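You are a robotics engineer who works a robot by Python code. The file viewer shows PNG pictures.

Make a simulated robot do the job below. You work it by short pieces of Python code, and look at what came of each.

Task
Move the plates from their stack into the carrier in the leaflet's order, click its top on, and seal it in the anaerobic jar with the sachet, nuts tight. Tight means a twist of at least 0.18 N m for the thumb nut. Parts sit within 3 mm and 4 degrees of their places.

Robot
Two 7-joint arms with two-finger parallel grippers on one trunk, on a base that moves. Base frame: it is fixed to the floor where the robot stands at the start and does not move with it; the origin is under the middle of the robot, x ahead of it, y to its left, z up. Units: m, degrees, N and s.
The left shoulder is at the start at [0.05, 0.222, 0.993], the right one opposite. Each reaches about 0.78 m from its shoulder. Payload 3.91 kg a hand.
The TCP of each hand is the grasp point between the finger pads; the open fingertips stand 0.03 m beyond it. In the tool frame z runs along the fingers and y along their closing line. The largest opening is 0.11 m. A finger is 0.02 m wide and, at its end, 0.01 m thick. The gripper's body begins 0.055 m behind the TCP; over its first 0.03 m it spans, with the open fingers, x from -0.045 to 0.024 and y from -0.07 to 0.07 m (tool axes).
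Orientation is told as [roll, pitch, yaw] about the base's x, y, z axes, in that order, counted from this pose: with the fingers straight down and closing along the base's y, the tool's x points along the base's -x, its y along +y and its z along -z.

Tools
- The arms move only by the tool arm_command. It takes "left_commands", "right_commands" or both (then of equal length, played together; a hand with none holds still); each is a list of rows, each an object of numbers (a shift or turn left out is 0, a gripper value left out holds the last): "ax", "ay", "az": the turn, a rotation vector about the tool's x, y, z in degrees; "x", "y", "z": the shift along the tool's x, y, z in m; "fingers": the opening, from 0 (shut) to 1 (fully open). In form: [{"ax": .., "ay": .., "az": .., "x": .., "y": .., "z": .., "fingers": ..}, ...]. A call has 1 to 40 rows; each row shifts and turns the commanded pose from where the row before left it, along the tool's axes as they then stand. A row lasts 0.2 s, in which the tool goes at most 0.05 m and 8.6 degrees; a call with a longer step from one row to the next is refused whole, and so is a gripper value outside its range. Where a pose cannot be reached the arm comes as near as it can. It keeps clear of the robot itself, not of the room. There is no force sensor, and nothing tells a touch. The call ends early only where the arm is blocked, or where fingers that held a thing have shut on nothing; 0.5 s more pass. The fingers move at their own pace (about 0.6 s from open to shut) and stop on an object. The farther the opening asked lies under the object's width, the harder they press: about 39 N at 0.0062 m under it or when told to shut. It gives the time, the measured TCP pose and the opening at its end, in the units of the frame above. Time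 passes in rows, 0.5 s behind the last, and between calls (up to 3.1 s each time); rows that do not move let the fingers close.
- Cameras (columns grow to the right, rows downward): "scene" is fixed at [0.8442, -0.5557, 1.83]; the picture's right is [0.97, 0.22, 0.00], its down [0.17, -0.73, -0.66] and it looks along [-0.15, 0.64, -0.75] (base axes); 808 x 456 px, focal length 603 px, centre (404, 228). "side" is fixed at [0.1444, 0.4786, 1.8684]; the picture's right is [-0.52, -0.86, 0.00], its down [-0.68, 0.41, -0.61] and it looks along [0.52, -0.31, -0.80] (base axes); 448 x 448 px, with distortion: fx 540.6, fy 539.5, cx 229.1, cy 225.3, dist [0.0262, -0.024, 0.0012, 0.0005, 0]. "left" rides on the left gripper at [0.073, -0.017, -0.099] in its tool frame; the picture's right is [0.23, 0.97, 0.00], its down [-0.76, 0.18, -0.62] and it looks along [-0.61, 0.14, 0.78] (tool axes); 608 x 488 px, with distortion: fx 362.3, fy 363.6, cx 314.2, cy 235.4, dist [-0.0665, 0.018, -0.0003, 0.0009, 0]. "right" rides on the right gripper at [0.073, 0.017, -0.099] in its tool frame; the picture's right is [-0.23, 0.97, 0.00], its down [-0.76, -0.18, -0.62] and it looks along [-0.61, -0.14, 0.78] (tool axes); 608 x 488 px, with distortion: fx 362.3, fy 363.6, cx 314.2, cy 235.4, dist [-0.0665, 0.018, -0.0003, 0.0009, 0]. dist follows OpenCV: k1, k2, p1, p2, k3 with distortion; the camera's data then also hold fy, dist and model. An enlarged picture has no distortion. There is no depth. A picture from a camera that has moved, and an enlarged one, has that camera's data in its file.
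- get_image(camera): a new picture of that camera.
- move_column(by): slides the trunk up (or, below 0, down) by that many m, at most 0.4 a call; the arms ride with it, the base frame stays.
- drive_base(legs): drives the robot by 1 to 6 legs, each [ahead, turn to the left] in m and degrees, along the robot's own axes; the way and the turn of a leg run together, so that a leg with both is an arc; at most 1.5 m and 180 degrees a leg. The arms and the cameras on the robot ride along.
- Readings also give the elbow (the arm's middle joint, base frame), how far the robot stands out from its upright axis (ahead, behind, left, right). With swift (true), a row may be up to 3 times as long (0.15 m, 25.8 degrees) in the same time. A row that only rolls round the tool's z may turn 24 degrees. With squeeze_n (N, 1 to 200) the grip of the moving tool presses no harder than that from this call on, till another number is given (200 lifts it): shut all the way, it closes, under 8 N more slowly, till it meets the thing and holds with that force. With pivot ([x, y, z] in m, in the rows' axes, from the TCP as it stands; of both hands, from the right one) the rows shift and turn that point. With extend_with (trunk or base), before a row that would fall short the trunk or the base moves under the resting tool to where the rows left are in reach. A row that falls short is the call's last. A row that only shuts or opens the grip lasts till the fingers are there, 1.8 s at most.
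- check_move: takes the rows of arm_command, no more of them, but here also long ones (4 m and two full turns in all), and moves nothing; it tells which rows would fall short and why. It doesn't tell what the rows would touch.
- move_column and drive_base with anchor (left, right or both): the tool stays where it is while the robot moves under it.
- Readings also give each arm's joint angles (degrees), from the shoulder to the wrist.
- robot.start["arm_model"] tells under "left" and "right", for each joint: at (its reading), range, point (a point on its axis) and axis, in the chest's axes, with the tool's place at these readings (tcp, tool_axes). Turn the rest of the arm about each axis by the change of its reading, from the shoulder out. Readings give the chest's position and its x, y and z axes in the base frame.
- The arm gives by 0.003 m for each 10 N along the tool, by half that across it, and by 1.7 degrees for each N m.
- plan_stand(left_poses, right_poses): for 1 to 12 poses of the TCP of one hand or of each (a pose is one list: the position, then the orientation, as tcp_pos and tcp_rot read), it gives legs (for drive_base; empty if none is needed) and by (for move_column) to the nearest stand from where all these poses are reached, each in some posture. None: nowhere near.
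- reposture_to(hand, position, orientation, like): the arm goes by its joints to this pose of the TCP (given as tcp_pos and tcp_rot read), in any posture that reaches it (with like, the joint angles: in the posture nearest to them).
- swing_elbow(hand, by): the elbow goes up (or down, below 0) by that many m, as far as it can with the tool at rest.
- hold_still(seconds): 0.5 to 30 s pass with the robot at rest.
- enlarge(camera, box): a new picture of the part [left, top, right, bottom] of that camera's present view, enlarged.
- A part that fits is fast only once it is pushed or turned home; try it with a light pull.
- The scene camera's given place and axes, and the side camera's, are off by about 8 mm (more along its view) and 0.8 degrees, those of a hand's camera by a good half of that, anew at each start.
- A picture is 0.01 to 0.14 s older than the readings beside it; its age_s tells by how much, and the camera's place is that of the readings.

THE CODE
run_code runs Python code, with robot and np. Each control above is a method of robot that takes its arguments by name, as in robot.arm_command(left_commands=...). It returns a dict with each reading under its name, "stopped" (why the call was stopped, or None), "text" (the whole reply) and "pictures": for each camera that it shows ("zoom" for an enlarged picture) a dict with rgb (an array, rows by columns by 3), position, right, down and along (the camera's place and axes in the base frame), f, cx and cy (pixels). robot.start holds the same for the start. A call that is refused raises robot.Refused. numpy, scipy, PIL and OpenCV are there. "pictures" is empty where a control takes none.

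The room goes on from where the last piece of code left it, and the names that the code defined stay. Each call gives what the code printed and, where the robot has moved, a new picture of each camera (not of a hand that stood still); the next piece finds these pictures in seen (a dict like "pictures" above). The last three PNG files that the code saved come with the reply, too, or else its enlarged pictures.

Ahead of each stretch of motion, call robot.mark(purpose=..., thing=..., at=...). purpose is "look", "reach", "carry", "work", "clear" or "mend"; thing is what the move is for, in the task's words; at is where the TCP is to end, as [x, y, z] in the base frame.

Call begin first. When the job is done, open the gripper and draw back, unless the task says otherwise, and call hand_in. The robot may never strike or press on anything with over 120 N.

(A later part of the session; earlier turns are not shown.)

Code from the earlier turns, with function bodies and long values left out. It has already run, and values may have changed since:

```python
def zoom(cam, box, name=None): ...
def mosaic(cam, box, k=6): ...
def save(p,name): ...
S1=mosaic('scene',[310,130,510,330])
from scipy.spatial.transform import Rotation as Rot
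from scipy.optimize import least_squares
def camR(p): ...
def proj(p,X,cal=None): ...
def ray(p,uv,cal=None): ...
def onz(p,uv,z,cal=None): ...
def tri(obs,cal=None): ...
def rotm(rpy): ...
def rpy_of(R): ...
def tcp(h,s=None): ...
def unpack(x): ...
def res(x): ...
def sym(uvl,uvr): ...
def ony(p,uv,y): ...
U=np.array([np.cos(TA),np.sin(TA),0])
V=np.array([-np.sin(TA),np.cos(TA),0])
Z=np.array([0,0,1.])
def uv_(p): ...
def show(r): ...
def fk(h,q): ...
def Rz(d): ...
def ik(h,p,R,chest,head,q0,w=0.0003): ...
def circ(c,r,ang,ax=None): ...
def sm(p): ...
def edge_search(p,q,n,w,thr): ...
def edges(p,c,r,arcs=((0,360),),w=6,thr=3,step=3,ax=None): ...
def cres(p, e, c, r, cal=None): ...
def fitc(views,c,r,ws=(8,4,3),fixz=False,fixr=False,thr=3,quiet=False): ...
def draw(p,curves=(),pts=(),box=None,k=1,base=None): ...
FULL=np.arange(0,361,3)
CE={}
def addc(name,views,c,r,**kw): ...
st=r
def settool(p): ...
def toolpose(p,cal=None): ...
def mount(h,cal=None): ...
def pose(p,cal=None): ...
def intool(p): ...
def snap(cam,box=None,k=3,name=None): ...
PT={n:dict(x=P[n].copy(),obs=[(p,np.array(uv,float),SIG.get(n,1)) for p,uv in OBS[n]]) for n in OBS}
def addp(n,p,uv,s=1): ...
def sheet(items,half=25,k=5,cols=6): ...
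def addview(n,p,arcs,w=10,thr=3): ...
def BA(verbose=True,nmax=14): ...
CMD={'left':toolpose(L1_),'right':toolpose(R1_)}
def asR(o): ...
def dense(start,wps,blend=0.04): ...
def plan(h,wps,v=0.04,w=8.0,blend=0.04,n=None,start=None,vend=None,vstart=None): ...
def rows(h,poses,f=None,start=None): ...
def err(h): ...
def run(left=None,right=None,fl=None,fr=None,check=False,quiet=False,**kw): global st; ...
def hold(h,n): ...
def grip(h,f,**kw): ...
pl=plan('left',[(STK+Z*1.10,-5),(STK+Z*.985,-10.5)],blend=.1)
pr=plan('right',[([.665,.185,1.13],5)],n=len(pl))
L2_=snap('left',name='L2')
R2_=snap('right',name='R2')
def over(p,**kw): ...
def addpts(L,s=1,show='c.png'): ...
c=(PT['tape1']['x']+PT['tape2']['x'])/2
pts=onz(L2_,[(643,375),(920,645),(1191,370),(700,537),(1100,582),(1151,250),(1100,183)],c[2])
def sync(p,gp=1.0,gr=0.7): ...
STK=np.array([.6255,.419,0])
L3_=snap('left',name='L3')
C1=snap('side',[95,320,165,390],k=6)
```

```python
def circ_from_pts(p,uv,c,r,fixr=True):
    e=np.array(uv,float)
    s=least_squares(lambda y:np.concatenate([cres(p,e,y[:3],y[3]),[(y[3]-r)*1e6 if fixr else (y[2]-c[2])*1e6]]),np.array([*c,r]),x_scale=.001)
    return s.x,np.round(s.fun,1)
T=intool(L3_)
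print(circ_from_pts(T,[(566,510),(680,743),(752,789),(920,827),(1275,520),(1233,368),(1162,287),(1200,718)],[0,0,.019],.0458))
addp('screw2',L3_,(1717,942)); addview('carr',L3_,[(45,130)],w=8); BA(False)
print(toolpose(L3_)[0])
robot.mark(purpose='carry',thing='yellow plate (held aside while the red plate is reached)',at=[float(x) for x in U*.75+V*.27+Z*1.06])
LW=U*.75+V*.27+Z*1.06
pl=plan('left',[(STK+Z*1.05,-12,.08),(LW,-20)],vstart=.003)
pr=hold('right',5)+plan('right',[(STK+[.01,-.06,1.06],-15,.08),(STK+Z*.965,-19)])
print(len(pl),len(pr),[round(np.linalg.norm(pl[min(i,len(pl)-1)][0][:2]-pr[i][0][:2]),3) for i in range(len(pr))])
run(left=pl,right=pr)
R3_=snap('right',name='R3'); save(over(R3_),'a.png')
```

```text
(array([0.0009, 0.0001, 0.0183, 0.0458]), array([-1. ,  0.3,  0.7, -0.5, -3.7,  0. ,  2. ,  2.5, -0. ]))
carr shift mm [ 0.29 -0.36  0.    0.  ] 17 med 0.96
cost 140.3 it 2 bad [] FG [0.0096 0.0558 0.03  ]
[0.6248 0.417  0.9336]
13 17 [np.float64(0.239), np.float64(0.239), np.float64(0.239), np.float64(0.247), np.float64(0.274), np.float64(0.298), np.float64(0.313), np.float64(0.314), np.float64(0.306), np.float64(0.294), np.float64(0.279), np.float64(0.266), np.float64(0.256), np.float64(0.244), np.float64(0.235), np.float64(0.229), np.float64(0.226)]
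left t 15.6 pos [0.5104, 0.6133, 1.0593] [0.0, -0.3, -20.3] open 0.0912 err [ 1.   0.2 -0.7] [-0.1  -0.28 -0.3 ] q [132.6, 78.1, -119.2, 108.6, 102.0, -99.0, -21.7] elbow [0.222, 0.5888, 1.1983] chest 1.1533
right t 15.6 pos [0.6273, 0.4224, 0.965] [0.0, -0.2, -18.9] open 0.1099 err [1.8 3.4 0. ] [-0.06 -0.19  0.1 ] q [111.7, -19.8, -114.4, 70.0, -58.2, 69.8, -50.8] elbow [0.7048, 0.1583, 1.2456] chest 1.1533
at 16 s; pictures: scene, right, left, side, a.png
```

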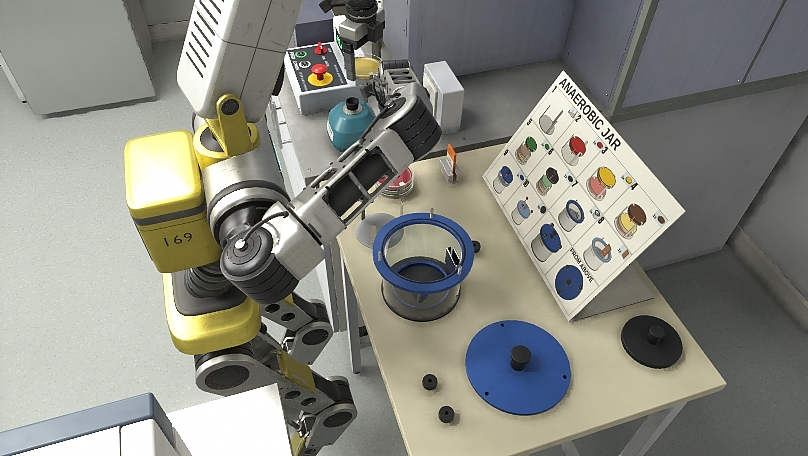

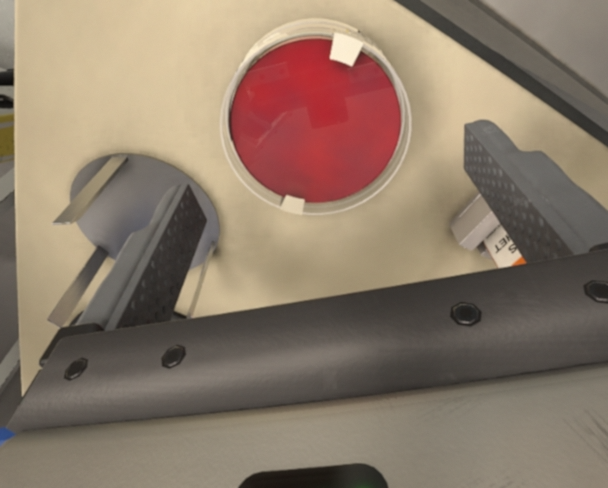

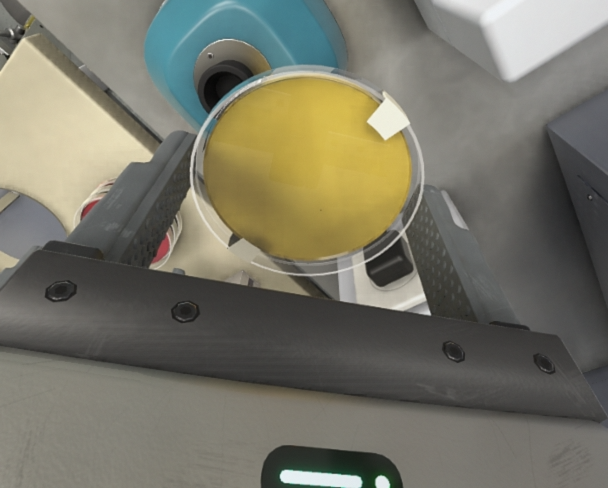

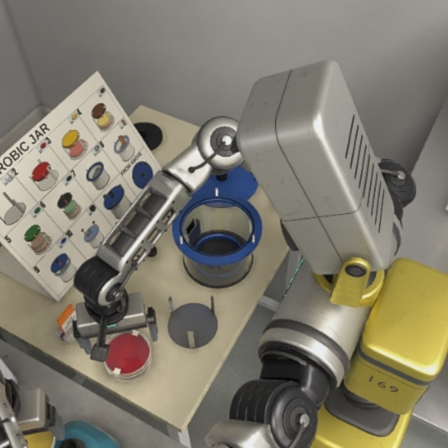

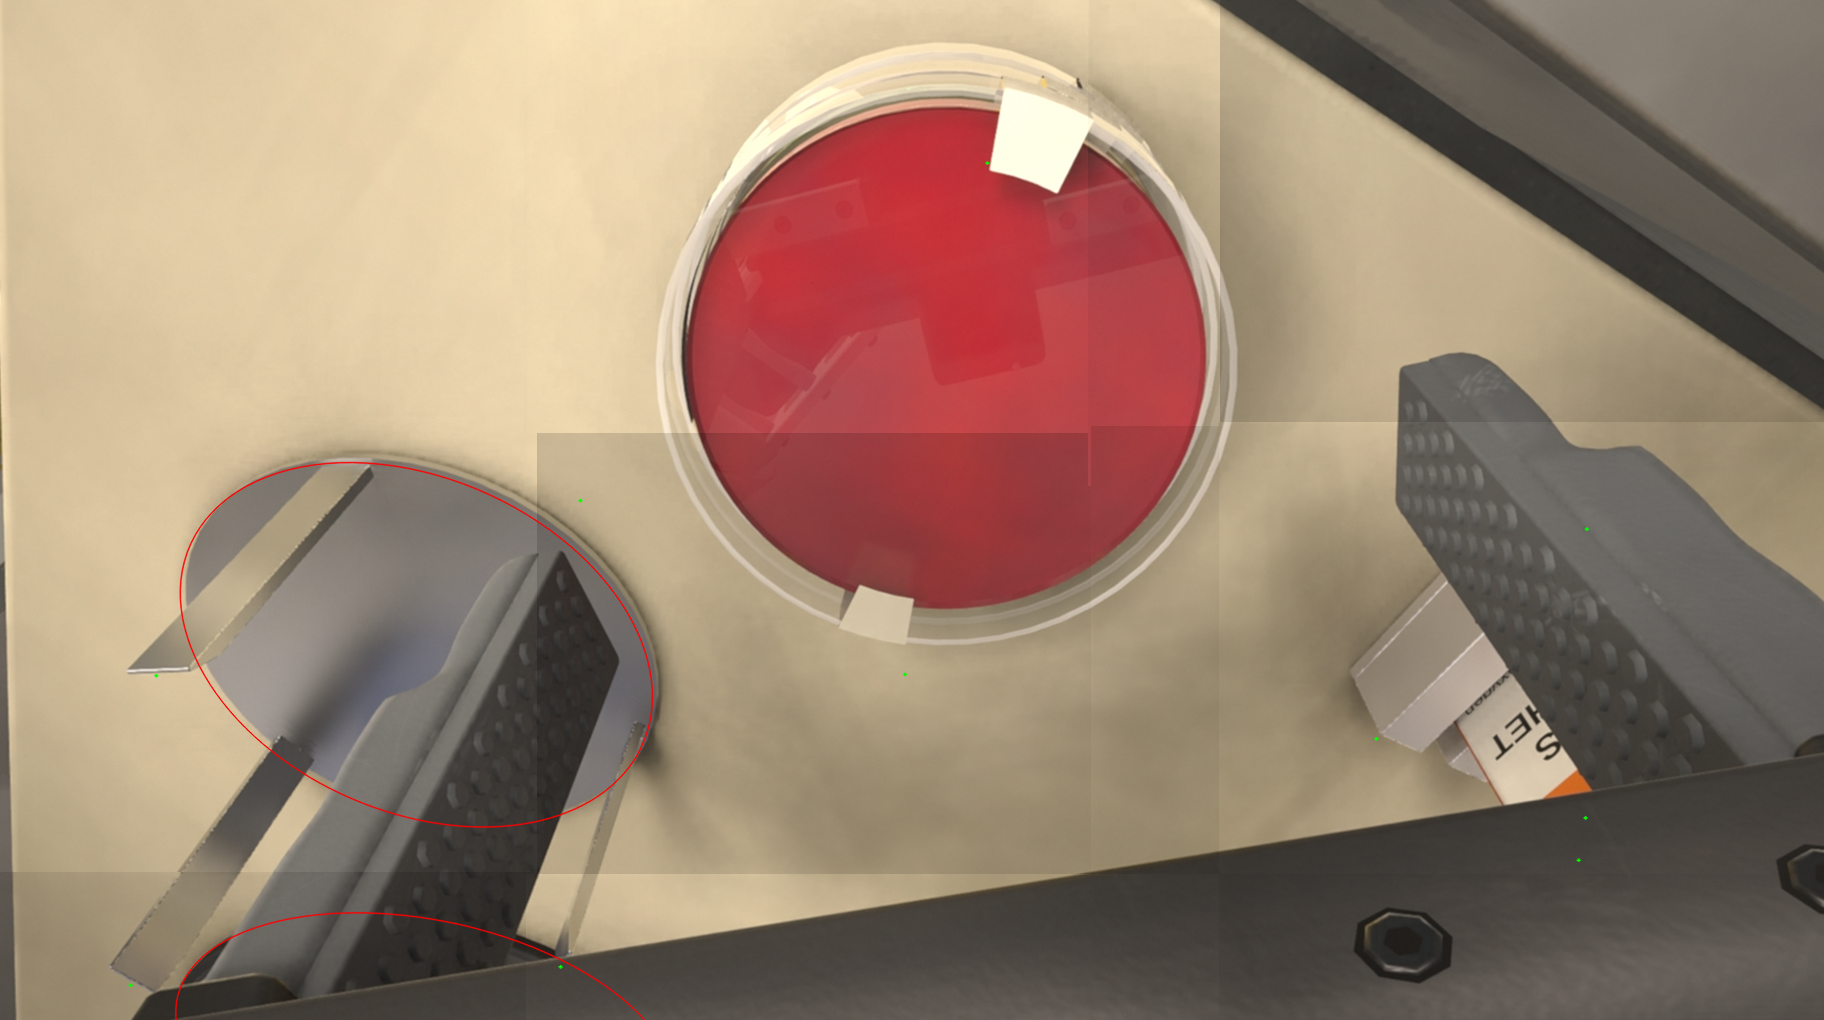

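```python
for n in ('tape1','tape2','footL','footR'): PT[n]['gone']=True
addpts([('hold1',R3_,(1383,735),1.5),('postB',R3_,(159,671),2),('postA',R3_,(132,980),4)],show=None)
addview('carr',R3_,[(170,205),(225,255)],w=10)
BA()
print(toolpose(R3_)[0],tcp('right')[0],R3_['tool'][0])
RIM=[(657,360),(700,512),(839,628),(906,644),(950,646),(1237,360),(1175,545),(1004,88),(1093,119)]
print(circ_from_pts(R3_,RIM,[.625,.419,.9005],.0458))
print(circ_from_pts(R3_,RIM,[.625,.419,.9005],.0458,fixr=False))
def tapedir(p,a,b,z):
    A=onz(p,a,z).mean(0);B=onz(p,b,z).mean(0); d=A-B; return (A+B)/2,np.degrees(np.arctan2(d[1],d[0])),np.linalg.norm(d)
print(tapedir(R3_,[(839,628),(906,644),(913,599),(860,585)],[(1004,88),(1093,119),(1057,193),(990,169)],.9005))
def fkworld(h,s=None):
    s=s or st; a,R,_=fk(h,s[h+'_joint angles']); C=np.array(s['chest axes']).T
    return np.array(s['chest position'])+C@a,rpy_of(C@R)
print(fkworld('right'),st['chest position'],st['robot x, y, heading'])
print(robot.get_image(camera='right')['text'])
```

```text
carr shift mm [-0.04  2.11 -0.   -0.  ] 19 med 0.27
cost 148.6 it 4 bad [] FG [0.0096 0.0556 0.03  ]
scene [ 1.35 -2.27 -5.73] [ 0.43  1.2  -0.2 ] sd [1.53 1.32 1.42] [0.06 0.07 0.07]
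side [-1.44  0.85 -0.27] [0.4  0.04 0.05] sd [1.53 1.2  1.16] [0.06 0.08 0.06]
left [ 2.56  0.98 -4.08] [-0.07  0.17 -0.36] sd [0.27 0.3  0.8 ] [0.08 0.08 0.07]
right [-4.51  2.28  0.65] [-0.13  0.15  0.22] sd [0.26 0.29 0.77] [0.07 0.08 0.06]
('left', 8.9) [ 0.37  0.5  -0.69] [0.   0.01 0.02] sd [0.29 0.3  0.33] [0.06 0.06 0.05]
('right', 8.9) [-0.6   0.1   0.41] [0.06 0.07 0.04] sd [0.34 0.33 0.34] [0.05 0.05 0.05]
('left', 11.8) [-0.26  0.54 -0.01] [ 0.03 -0.    0.01] sd [0.32 0.32 0.36] [0.06 0.06 0.05]
('right', 15.6) [ 0.11 -0.7   0.15] [-0.05  0.01 -0.01] sd [0.32 0.37 0.36] [0.06 0.06 0.06]
lid [0.9486 0.0169 0.8656 0.0938] [0.75 0.67 0.98 0.23]
flange [0.7448 0.1472 0.9792 0.0941] [0.5  0.37 0.8  0.16]
carr [0.6286 0.2759 0.8609 0.0521] [0.44 0.33 0.79 0.09]
top [1.188  0.1224 0.8688 0.0539] [1.07 0.87 1.17 0.34]
jarbase [0.7449 0.1469 0.8586 0.0784] [0.53 0.43 0.93 0.21]
[0.628  0.4221 0.9652] [0.6273 0.4224 0.965 ] [0.6279 0.4228 0.965 ]
(array([0.6254, 0.42  , 0.901 , 0.0458]), array([ 0.8,  1.4, -1.5, -0.5,  0.2,  3.6, -2.2, -0.9, -1.1,  0. ]))
(array([0.6256, 0.4199, 0.9005, 0.0459]), array([ 0.8,  1.4, -1.5, -0.5,  0.2,  3.6, -2.2, -0.9, -1.1, -0. ]))
(array([0.6254, 0.4197, 0.9005]), np.float64(-49.509011500954266), np.float64(0.08129149750728991))
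(array([0.6286, 0.4212, 0.9663]), array([ -0.031 ,  -0.3226, -18.94  ])) [0.3886, 0.0909, 1.1533] [0.3879, 0.0903, 30.9]
taken
at 16 s; pictures: none, as the robot has not moved
```

```python
sync(R3_,gp=.6)
STK=np.array([.6255,.420,0]); CAR=np.array([.6286,.2759,0])
robot.mark(purpose='reach',thing='red plate',at=[.6255,.420,.9205])
run(right=plan('right',[(STK+Z*.9205,-19.5)],v=.02))
grip('right',0.7,squeeze_n=12)
R4_=snap('right',name='R4')
if 0.088<st['right_opening']<0.094:
    robot.mark(purpose='carry',thing='red plate',at=[.6286,.2759,.895])
    run(right=plan('right',[(STK+Z*.995,-20,.03),(CAR+Z*.995,-29.5,.02),(CAR+Z*.975,-29.5)],v=.03,vstart=.003))
    R5_=snap('right',name='R5'); save(over(R5_),'b.png')
save(over(R4_,k=.6),'a.png')
```

```text
sync right [2.49 3.05 0.16] [-0.14 -0.2   0.11]
right t 16.7 pos [0.6262, 0.421, 0.9203] [0.1, 0.4, -20.0] open 0.1099 err [ 0.7  1.  -0.2] [ 0.23  0.34 -0.5 ] q [103.0, -19.2, -113.6, 70.0, -67.3, 68.7, -46.9] elbow [0.7156, 0.1641, 1.2075] chest 1.1533
right t 18.5 pos [0.626, 0.421, 0.9203] [0.1, 0.4, -20.0] open 0.0911 err [ 0.5  1.  -0.2] [ 0.23  0.34 -0.5 ] q [103.0, -19.2, -113.6, 70.0, -67.3, 68.7, -46.9] elbow [0.7156, 0.1641, 1.2075] chest 1.1533
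right t 21.2 pos [0.6277, 0.2759, 0.9746] [0.0, 0.1, -29.8] open 0.0911 err [-0.9  0.  -0.4] [ 0.05  0.09 -0.3 ] q [117.4, 4.4, -110.8, 112.1, -69.3, 64.2, -21.6] elbow [0.7769, 0.0602, 1.2848] chest 1.1533
at 21 s; pictures: scene, right, side, b.png, a.png
```

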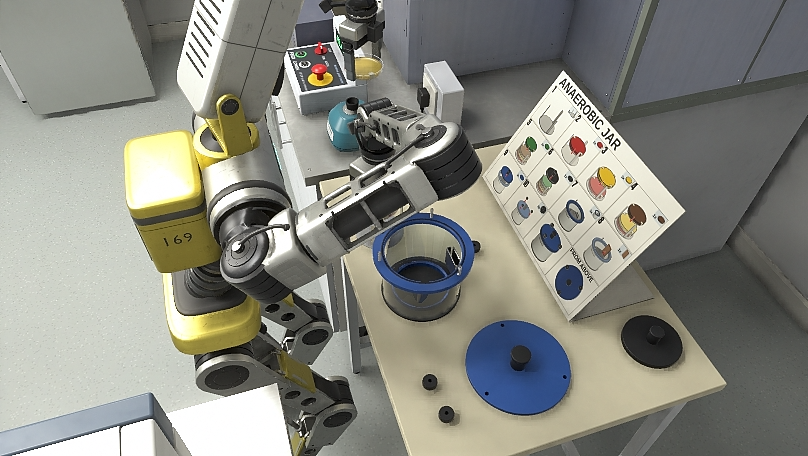

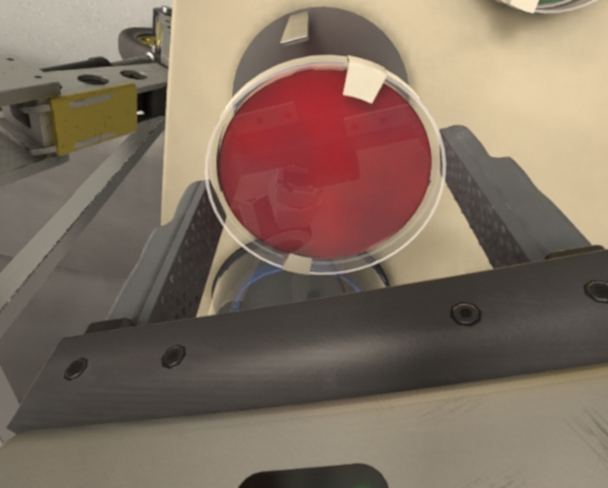

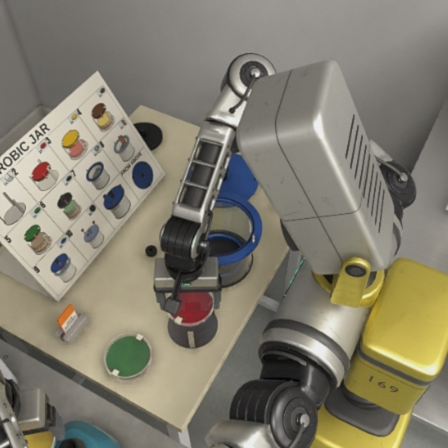

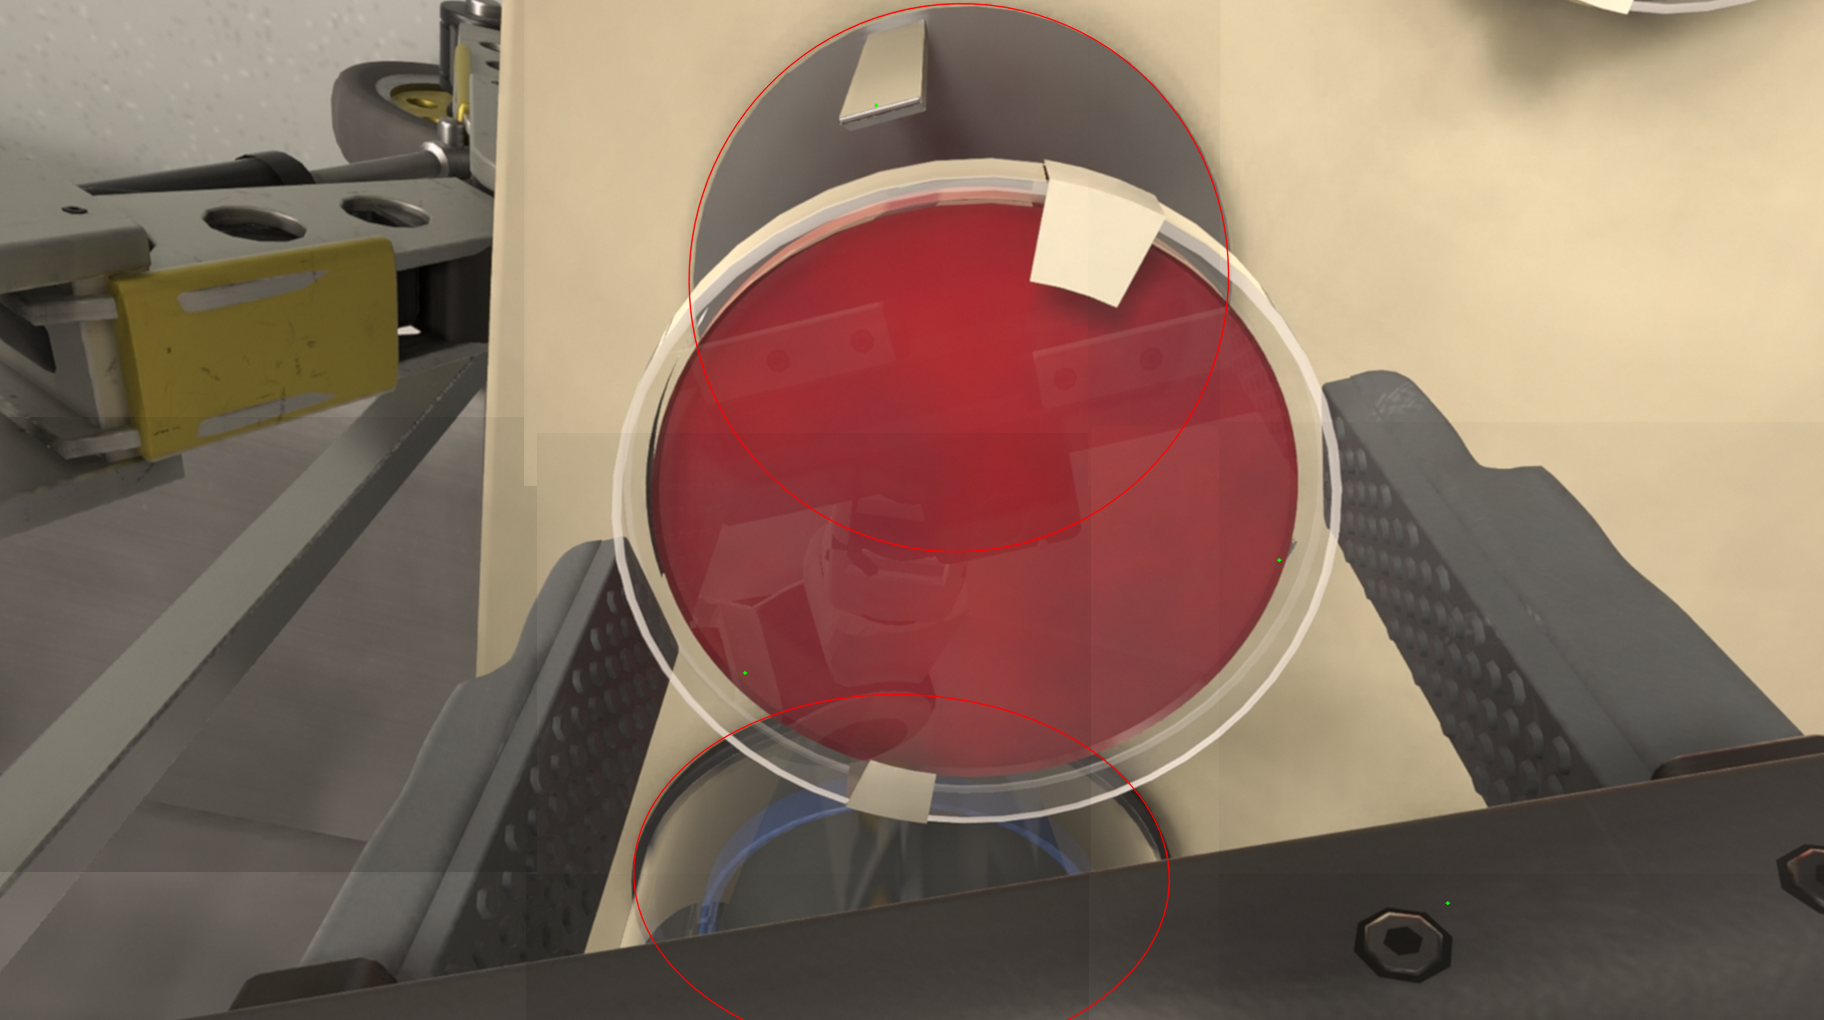

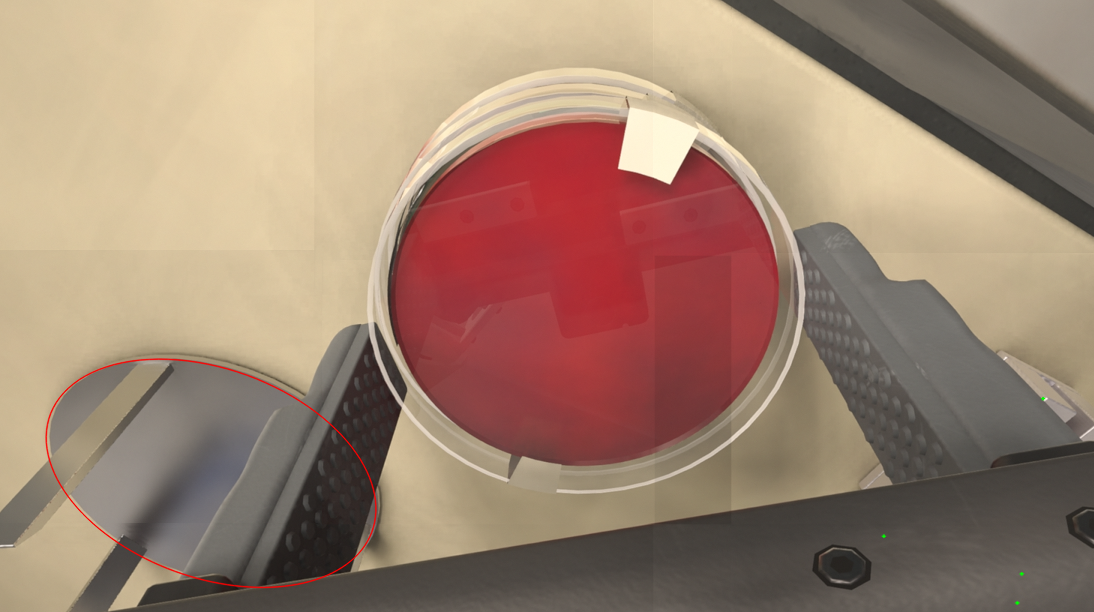

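```python
addpts([('postB',R5_,(880,109),3)],show=None)
addview('carr',R5_,[(70,135),(170,245)],w=8); addview('jarbase',R5_,[(75,105),(170,200)],w=6)
BA(False)
print(CE['carr']['x'],toolpose(R5_)[0])
x,f=circ_from_pts(intool(R5_),[(612,505),(668,680),(846,806),(928,823),(980,825),(1342,495),(1165,219),(1049,179),(1240,722)],[0,0,.019],.0458); print(x,f)
a,R=toolpose(R5_); pw=a+R@x[:3]; print('plate in world',pw,'off',(CE['carr']['x'][:3]-pw)*1000)
# inner faces of the posts
for p,uv in ((L2_,(303,77)),(L3_,(154,137)),(R3_,(374,478))):
    X=onz(p,uv,CE['carr']['x'][2]); print(np.linalg.norm(X-CE['carr']['x'][:3]))
```

```text
carr shift mm [ 0.81  0.26 -0.   -0.  ] 44 med 0.24
jarbase shift mm [ 0.71  0.27 -0.   -0.  ] 18 med 0.5
cost 160.3 it 3 bad [] FG [0.0096 0.0555 0.03  ]
[0.6288 0.2759 0.8608 0.0521] [0.628  0.2768 0.9742]
[0.0001 0.0001 0.0193 0.0458] [-2.3 -0.6  1.1  1.3  1.4 -3.  -0.3  2.8  0.4 -0. ]
plate in world [0.628  0.2769 0.9549] off [  0.7629  -1.0063 -94.1296]
0.04854036693729779
0.04912435638930083
0.047673908546202674
at 21 s; pictures: none, as the robot has not moved
```

```python
sync(R5_,gp=.7)
CAR=np.array([.6288,.2759,0])
run(right=plan('right',[(CAR+Z*.962,-29.5),(CAR+Z*.8947,-29.5)],v=.016,vend=.002))
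R6_=snap('right',name='R6'); save(over(R6_),'a.png')
```

```text
sync right [-0.55  0.89 -0.8 ] [ 0.06  0.09 -0.23]
right t 22.8 pos [0.6296, 0.2757, 0.8963] [0.0, 0.1, -29.7] open 0.0911 err [ 0.8 -0.2  1.6] [ 0.05  0.09 -0.2 ] q [110.1, -0.3, -120.1, 110.7, -79.2, 55.6, -17.3] elbow [0.7766, 0.0855, 1.2459] chest 1.1529
at 23 s; pictures: scene, right, side, a.png
```

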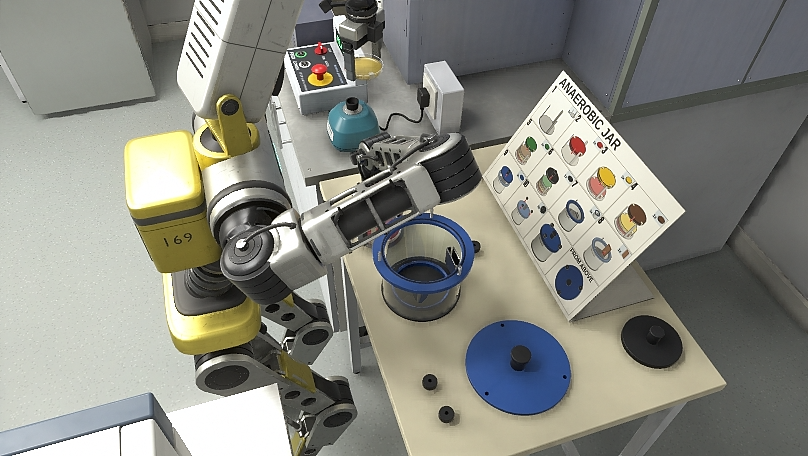

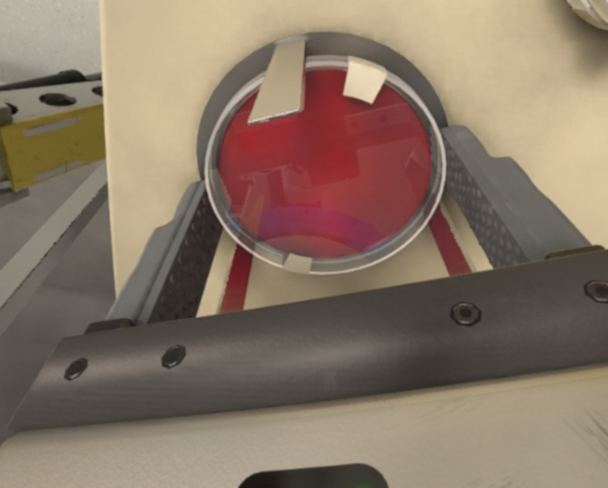

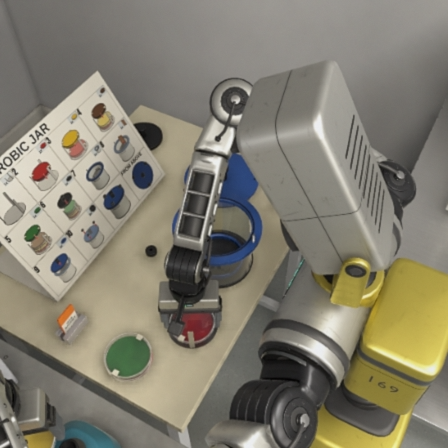

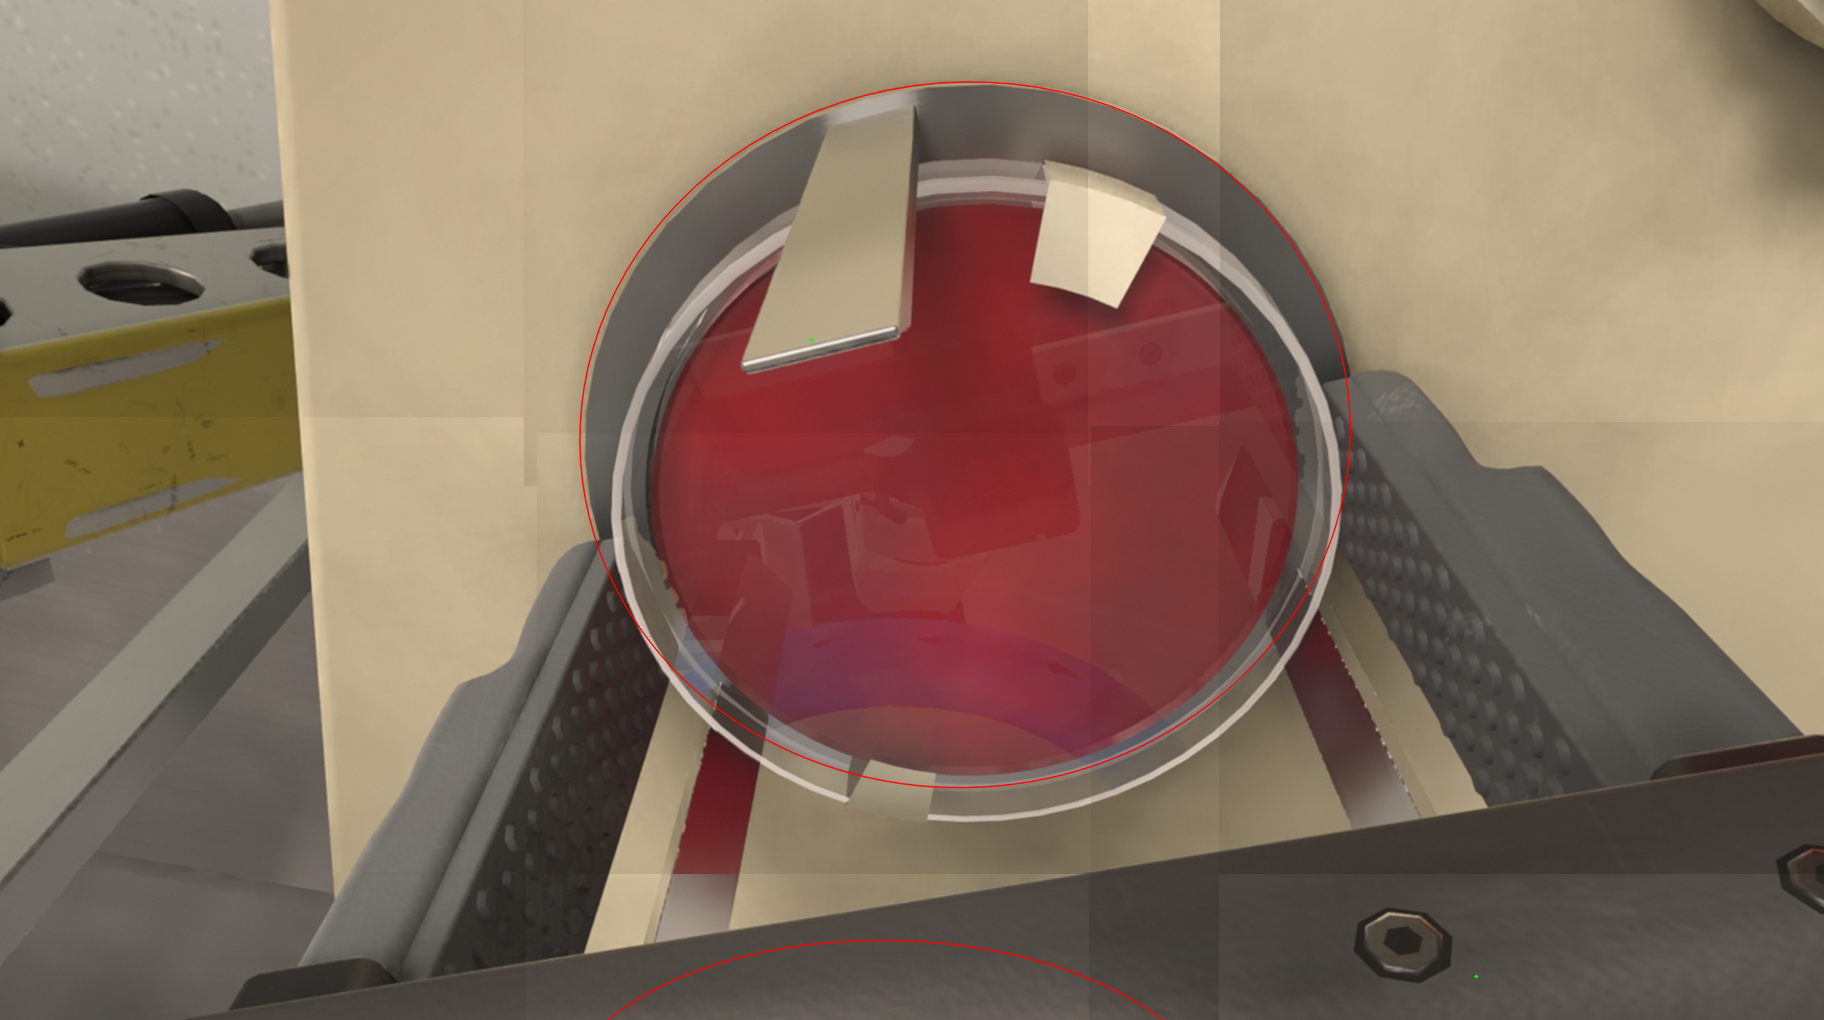

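```python
addview('carr',R6_,[(80,135),(170,225)],w=8); addp('postB',R6_,(820,348),4)
BA(False)
a,R=toolpose(R6_); pw=a+R@x[:3]; print(a,'plate top in world',pw,'off',(CE['carr']['x'][:3]-pw)*1000, CE['carr']['x'],PT['postB']['x'])
```

```text
carr shift mm [0.68 0.29 0.   0.  ] 38 med 0.26
cost 163.8 it 1 bad [] FG [0.0096 0.0555 0.03  ]
[0.629  0.2767 0.8954] plate top in world [0.6289 0.2768 0.8761] off [  0.021   -0.8008 -15.2721] [0.629  0.276  0.8608 0.0521] [0.5855 0.3009 0.9298]
at 23 s; pictures: none, as the robot has not moved
```

```python
def rel(h,d,dyaw=0): return (CMD[h][0]+np.array(d),Rz(dyaw)@CMD[h][1])
run(right=[rel('right',[0,-.0006,-.0013])])
RW_=np.array([.78,.12,1.08])
robot.mark(purpose='clear',thing='red plate',at=[.78,.12,1.08])
grip('right',0.98)
R7_=snap('right',name='R7'); save(over(R7_,k=.6),'a.png')
pr=plan('right',[(CAR+Z*1.08,-29.5,.05),(RW_,-29.5)])
pl=hold('left',6)+plan('left',[(CAR+Z*1.03,-29.5,.05),(CAR+Z*.975,-29.5)])
print(len(pl),len(pr),[float(round(np.linalg.norm(pr[min(i,len(pr)-1)][0][:2]-pl[i][0][:2]),3)) for i in range(len(pl))])
robot.mark(purpose='carry',thing='yellow plate',at=[.629,.276,.9075])
run(left=pl,right=pr)
L4_=snap('left',name='L4'); save(over(L4_),'b.png')
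```

```text
right t 23.2 pos [0.6296, 0.2756, 0.8963] [0.1, 0.1, -29.7] open 0.0911 err [0.8 0.3 2.9] [ 0.14  0.04 -0.2 ] q [110.1, -0.2, -120.2, 110.8, -79.3, 55.5, -17.3] elbow [0.7766, 0.0855, 1.2459] chest 1.1529
right t 23.8 pos [0.629, 0.2755, 0.8936] [0.1, 0.1, -29.7] open 0.1083 err [0.2 0.2 0.2] [ 0.14  0.04 -0.2 ] q [110.0, -0.2, -120.5, 110.9, -79.6, 55.3, -17.1] elbow [0.7791, 0.0847, 1.243] chest 1.1527
20 14 [0.358, 0.358, 0.358, 0.358, 0.358, 0.374, 0.395, 0.407, 0.405, 0.393, 0.377, 0.356, 0.33, 0.299, 0.264, 0.236, 0.219, 0.217, 0.217, 0.217]
left t 28.2 pos [0.6294, 0.2758, 0.9757] [-0.1, -0.1, -29.9] open 0.0912 err [ 0.6 -0.1  0.7] [-0.14 -0.04 -0.4 ] q [118.7, 18.2, -114.1, 123.2, 106.8, -64.1, 34.5] elbow [0.5009, 0.504, 1.2823] chest 1.1533
right t 28.2 pos [0.7786, 0.1185, 1.078] [0.1, 0.1, -29.7] open 0.1083 err [-1.4 -1.5 -2. ] [ 0.14  0.04 -0.2 ] q [127.6, 49.0, -109.3, 120.6, -64.3, 86.7, -52.7] elbow [0.7982, -0.1679, 1.2758] chest 1.1533
at 28 s; pictures: scene, right, left, side, a.png, b.png
```

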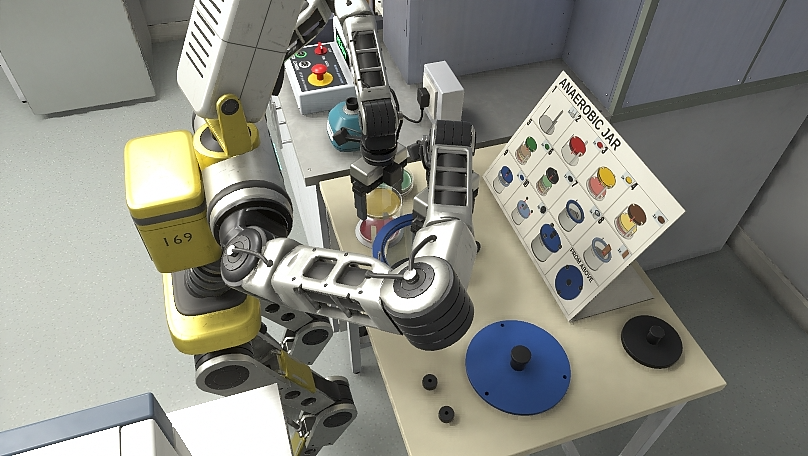

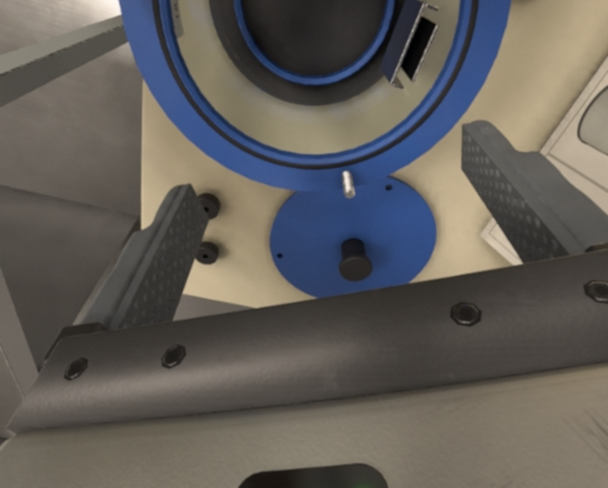

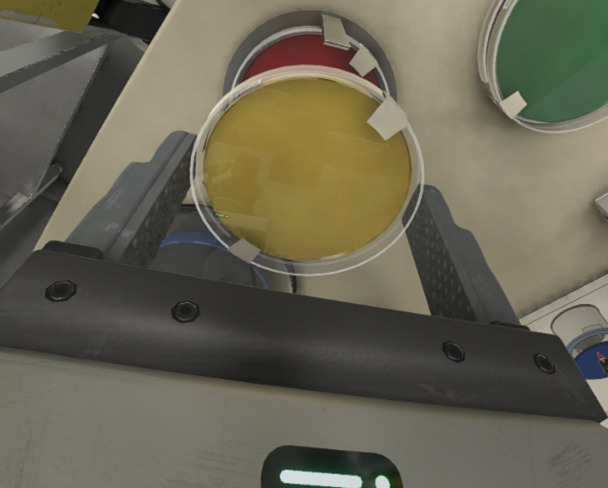

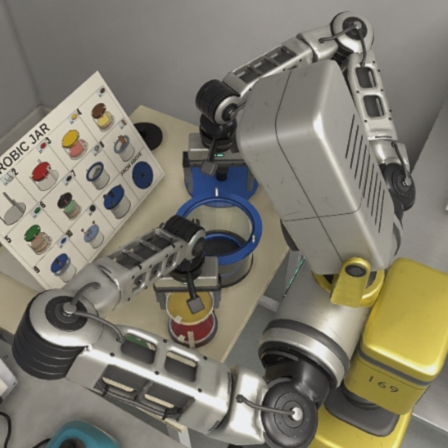

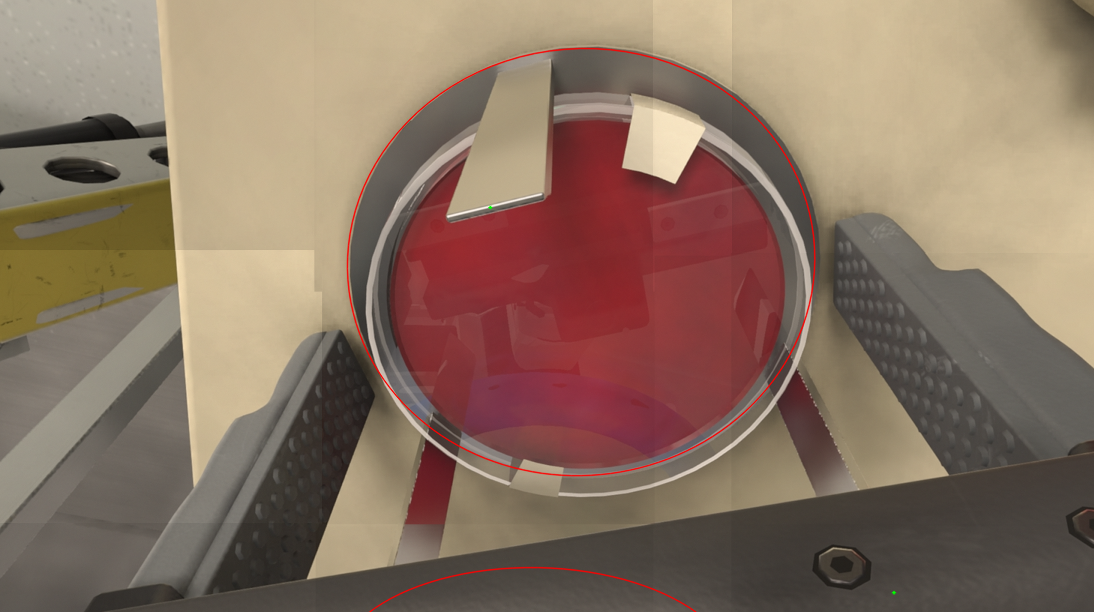

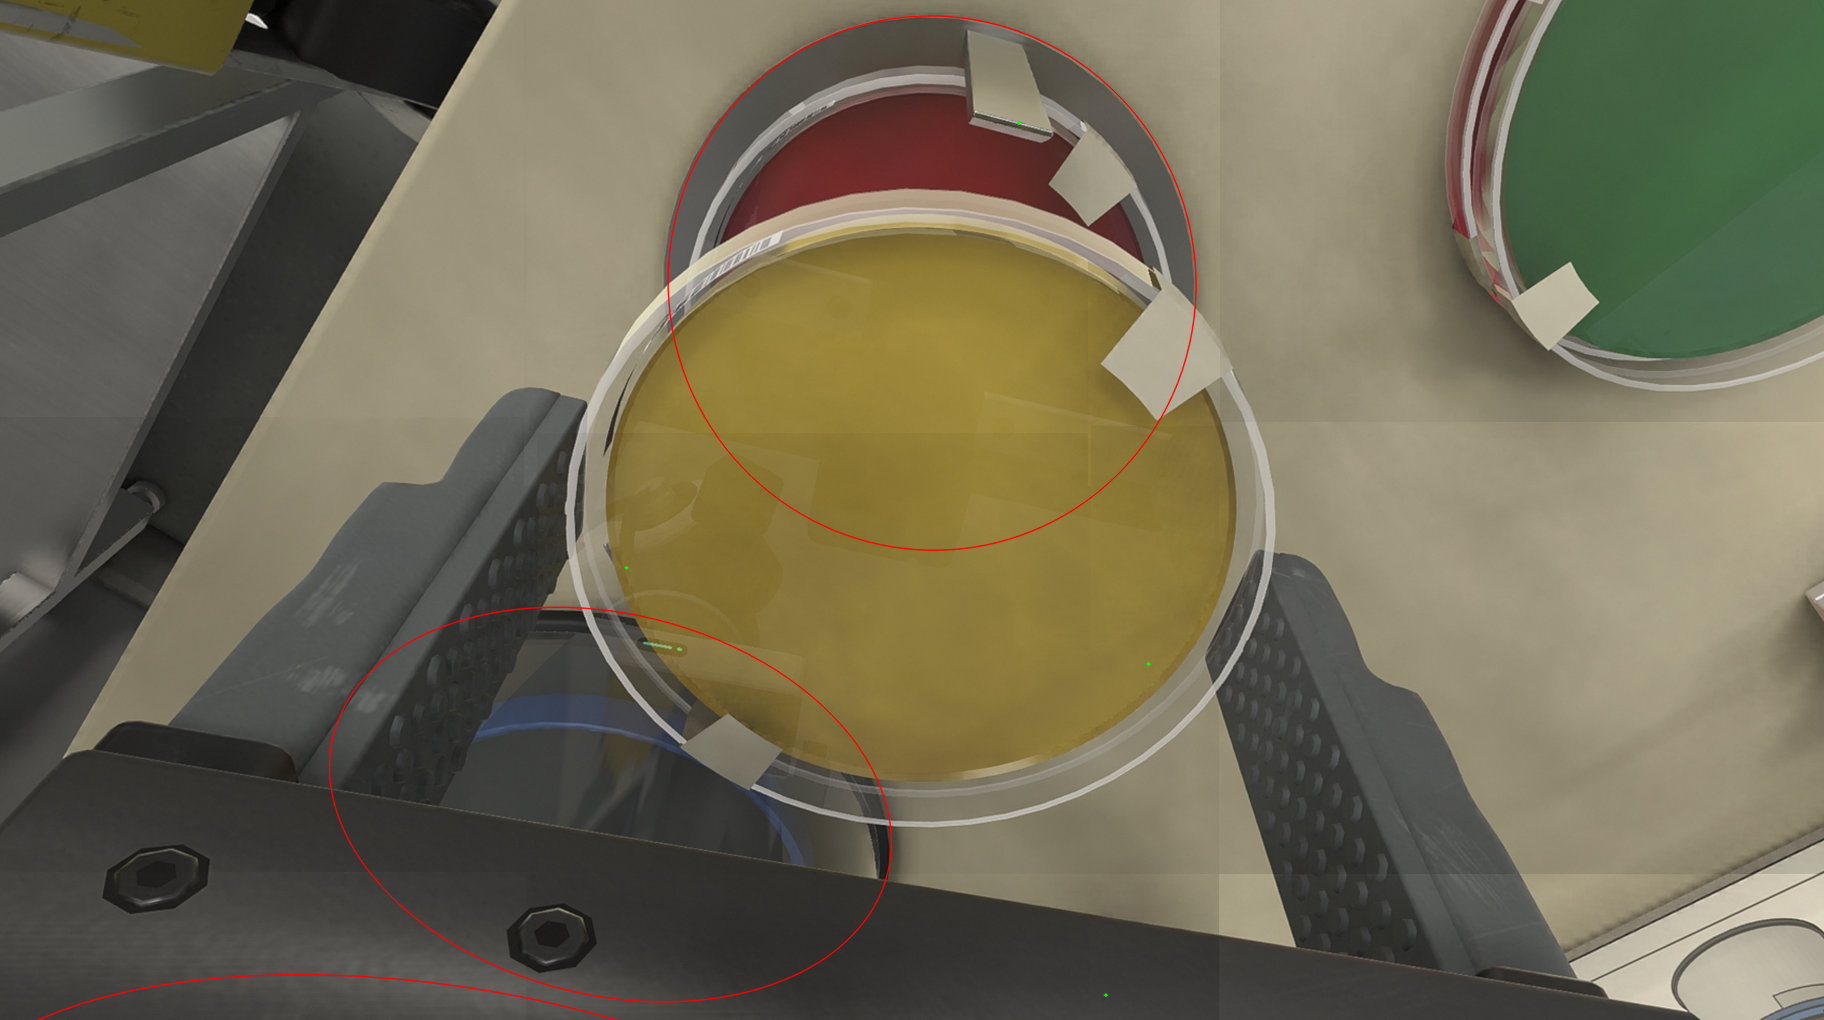

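```python
addp('postB',L4_,(1012,123),3); addview('carr',L4_,[(70,135),(170,230)],w=8)
BA(False)
xY=np.array([0.0009,0.0001,0.0183])
a,R=toolpose(L4_); pw=a+R@xY; print(a,'off',(CE['carr']['x'][:3]-pw)*1000)
R8_=snap('right',name='R8'); save(over(R8_),'a.png')
sync(L4_,gp=.6)
CAR=np.array([*CE['carr']['x'][:2],0]); off=asR(-29.5)@xY*[1,1,0]
run(left=plan('left',[(CAR-off+Z*.962,-29.5),(CAR-off+Z*.9072,-29.5)],v=.016,vend=.002))
L5_=snap('left',name='L5'); save(over(L5_,k=.6),'b.png')
addview('carr',L5_,[(90,135),(170,215)],w=10);BA(False)
a,R=toolpose(L5_); pw=a+R@xY; print(a,'off',(CE['carr']['x'][:3]-pw)*1000)
print('green',circ_from_pts(L4_,[(1492,200),(1513,301),(1549,350),(1680,391),(1820,358),(1550,0)],[.625,.42,.8865],.0458), onz(L4_,[(1513,301),(1549,350),(1599,301),(1570,263)],.8865).mean(0))
```

```text
carr shift mm [-0.03 -0.57  0.    0.  ] 40 med 0.5
cost 170.1 it 1 bad [] FG [0.0096 0.0555 0.03  ]
[0.6293 0.276  0.9753] off [  0.4184  -0.6244 -96.1657]
sync left [0.46 0.13 0.29] [-0.15  0.04 -0.41]
left t 29.9 pos [0.6292, 0.2766, 0.9083] [0.2, -0.2, -29.4] open 0.0912 err [-0.5  1.2  1.1] [ 0.08 -0.27  0.1 ] q [111.7, 13.9, -121.7, 121.8, 95.8, -57.3, 40.1] elbow [0.5257, 0.4953, 1.2509] chest 1.1532
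carr shift mm [-0.72  0.84 -0.   -0.  ] 30 med 0.25
cost 175.0 it 2 bad [] FG [0.0096 0.0555 0.03  ]
[0.6303 0.2758 0.9081] off [ -0.7774  -0.2929 -29.0667]
green (array([0.6256, 0.4186, 0.8879, 0.0458]), array([ 1.4,  0.4, -1.5,  0.4,  0.3, -0.7,  0. ])) [0.6477 0.3849 0.8865]
at 30 s; pictures: scene, left, side, a.png, b.png
```

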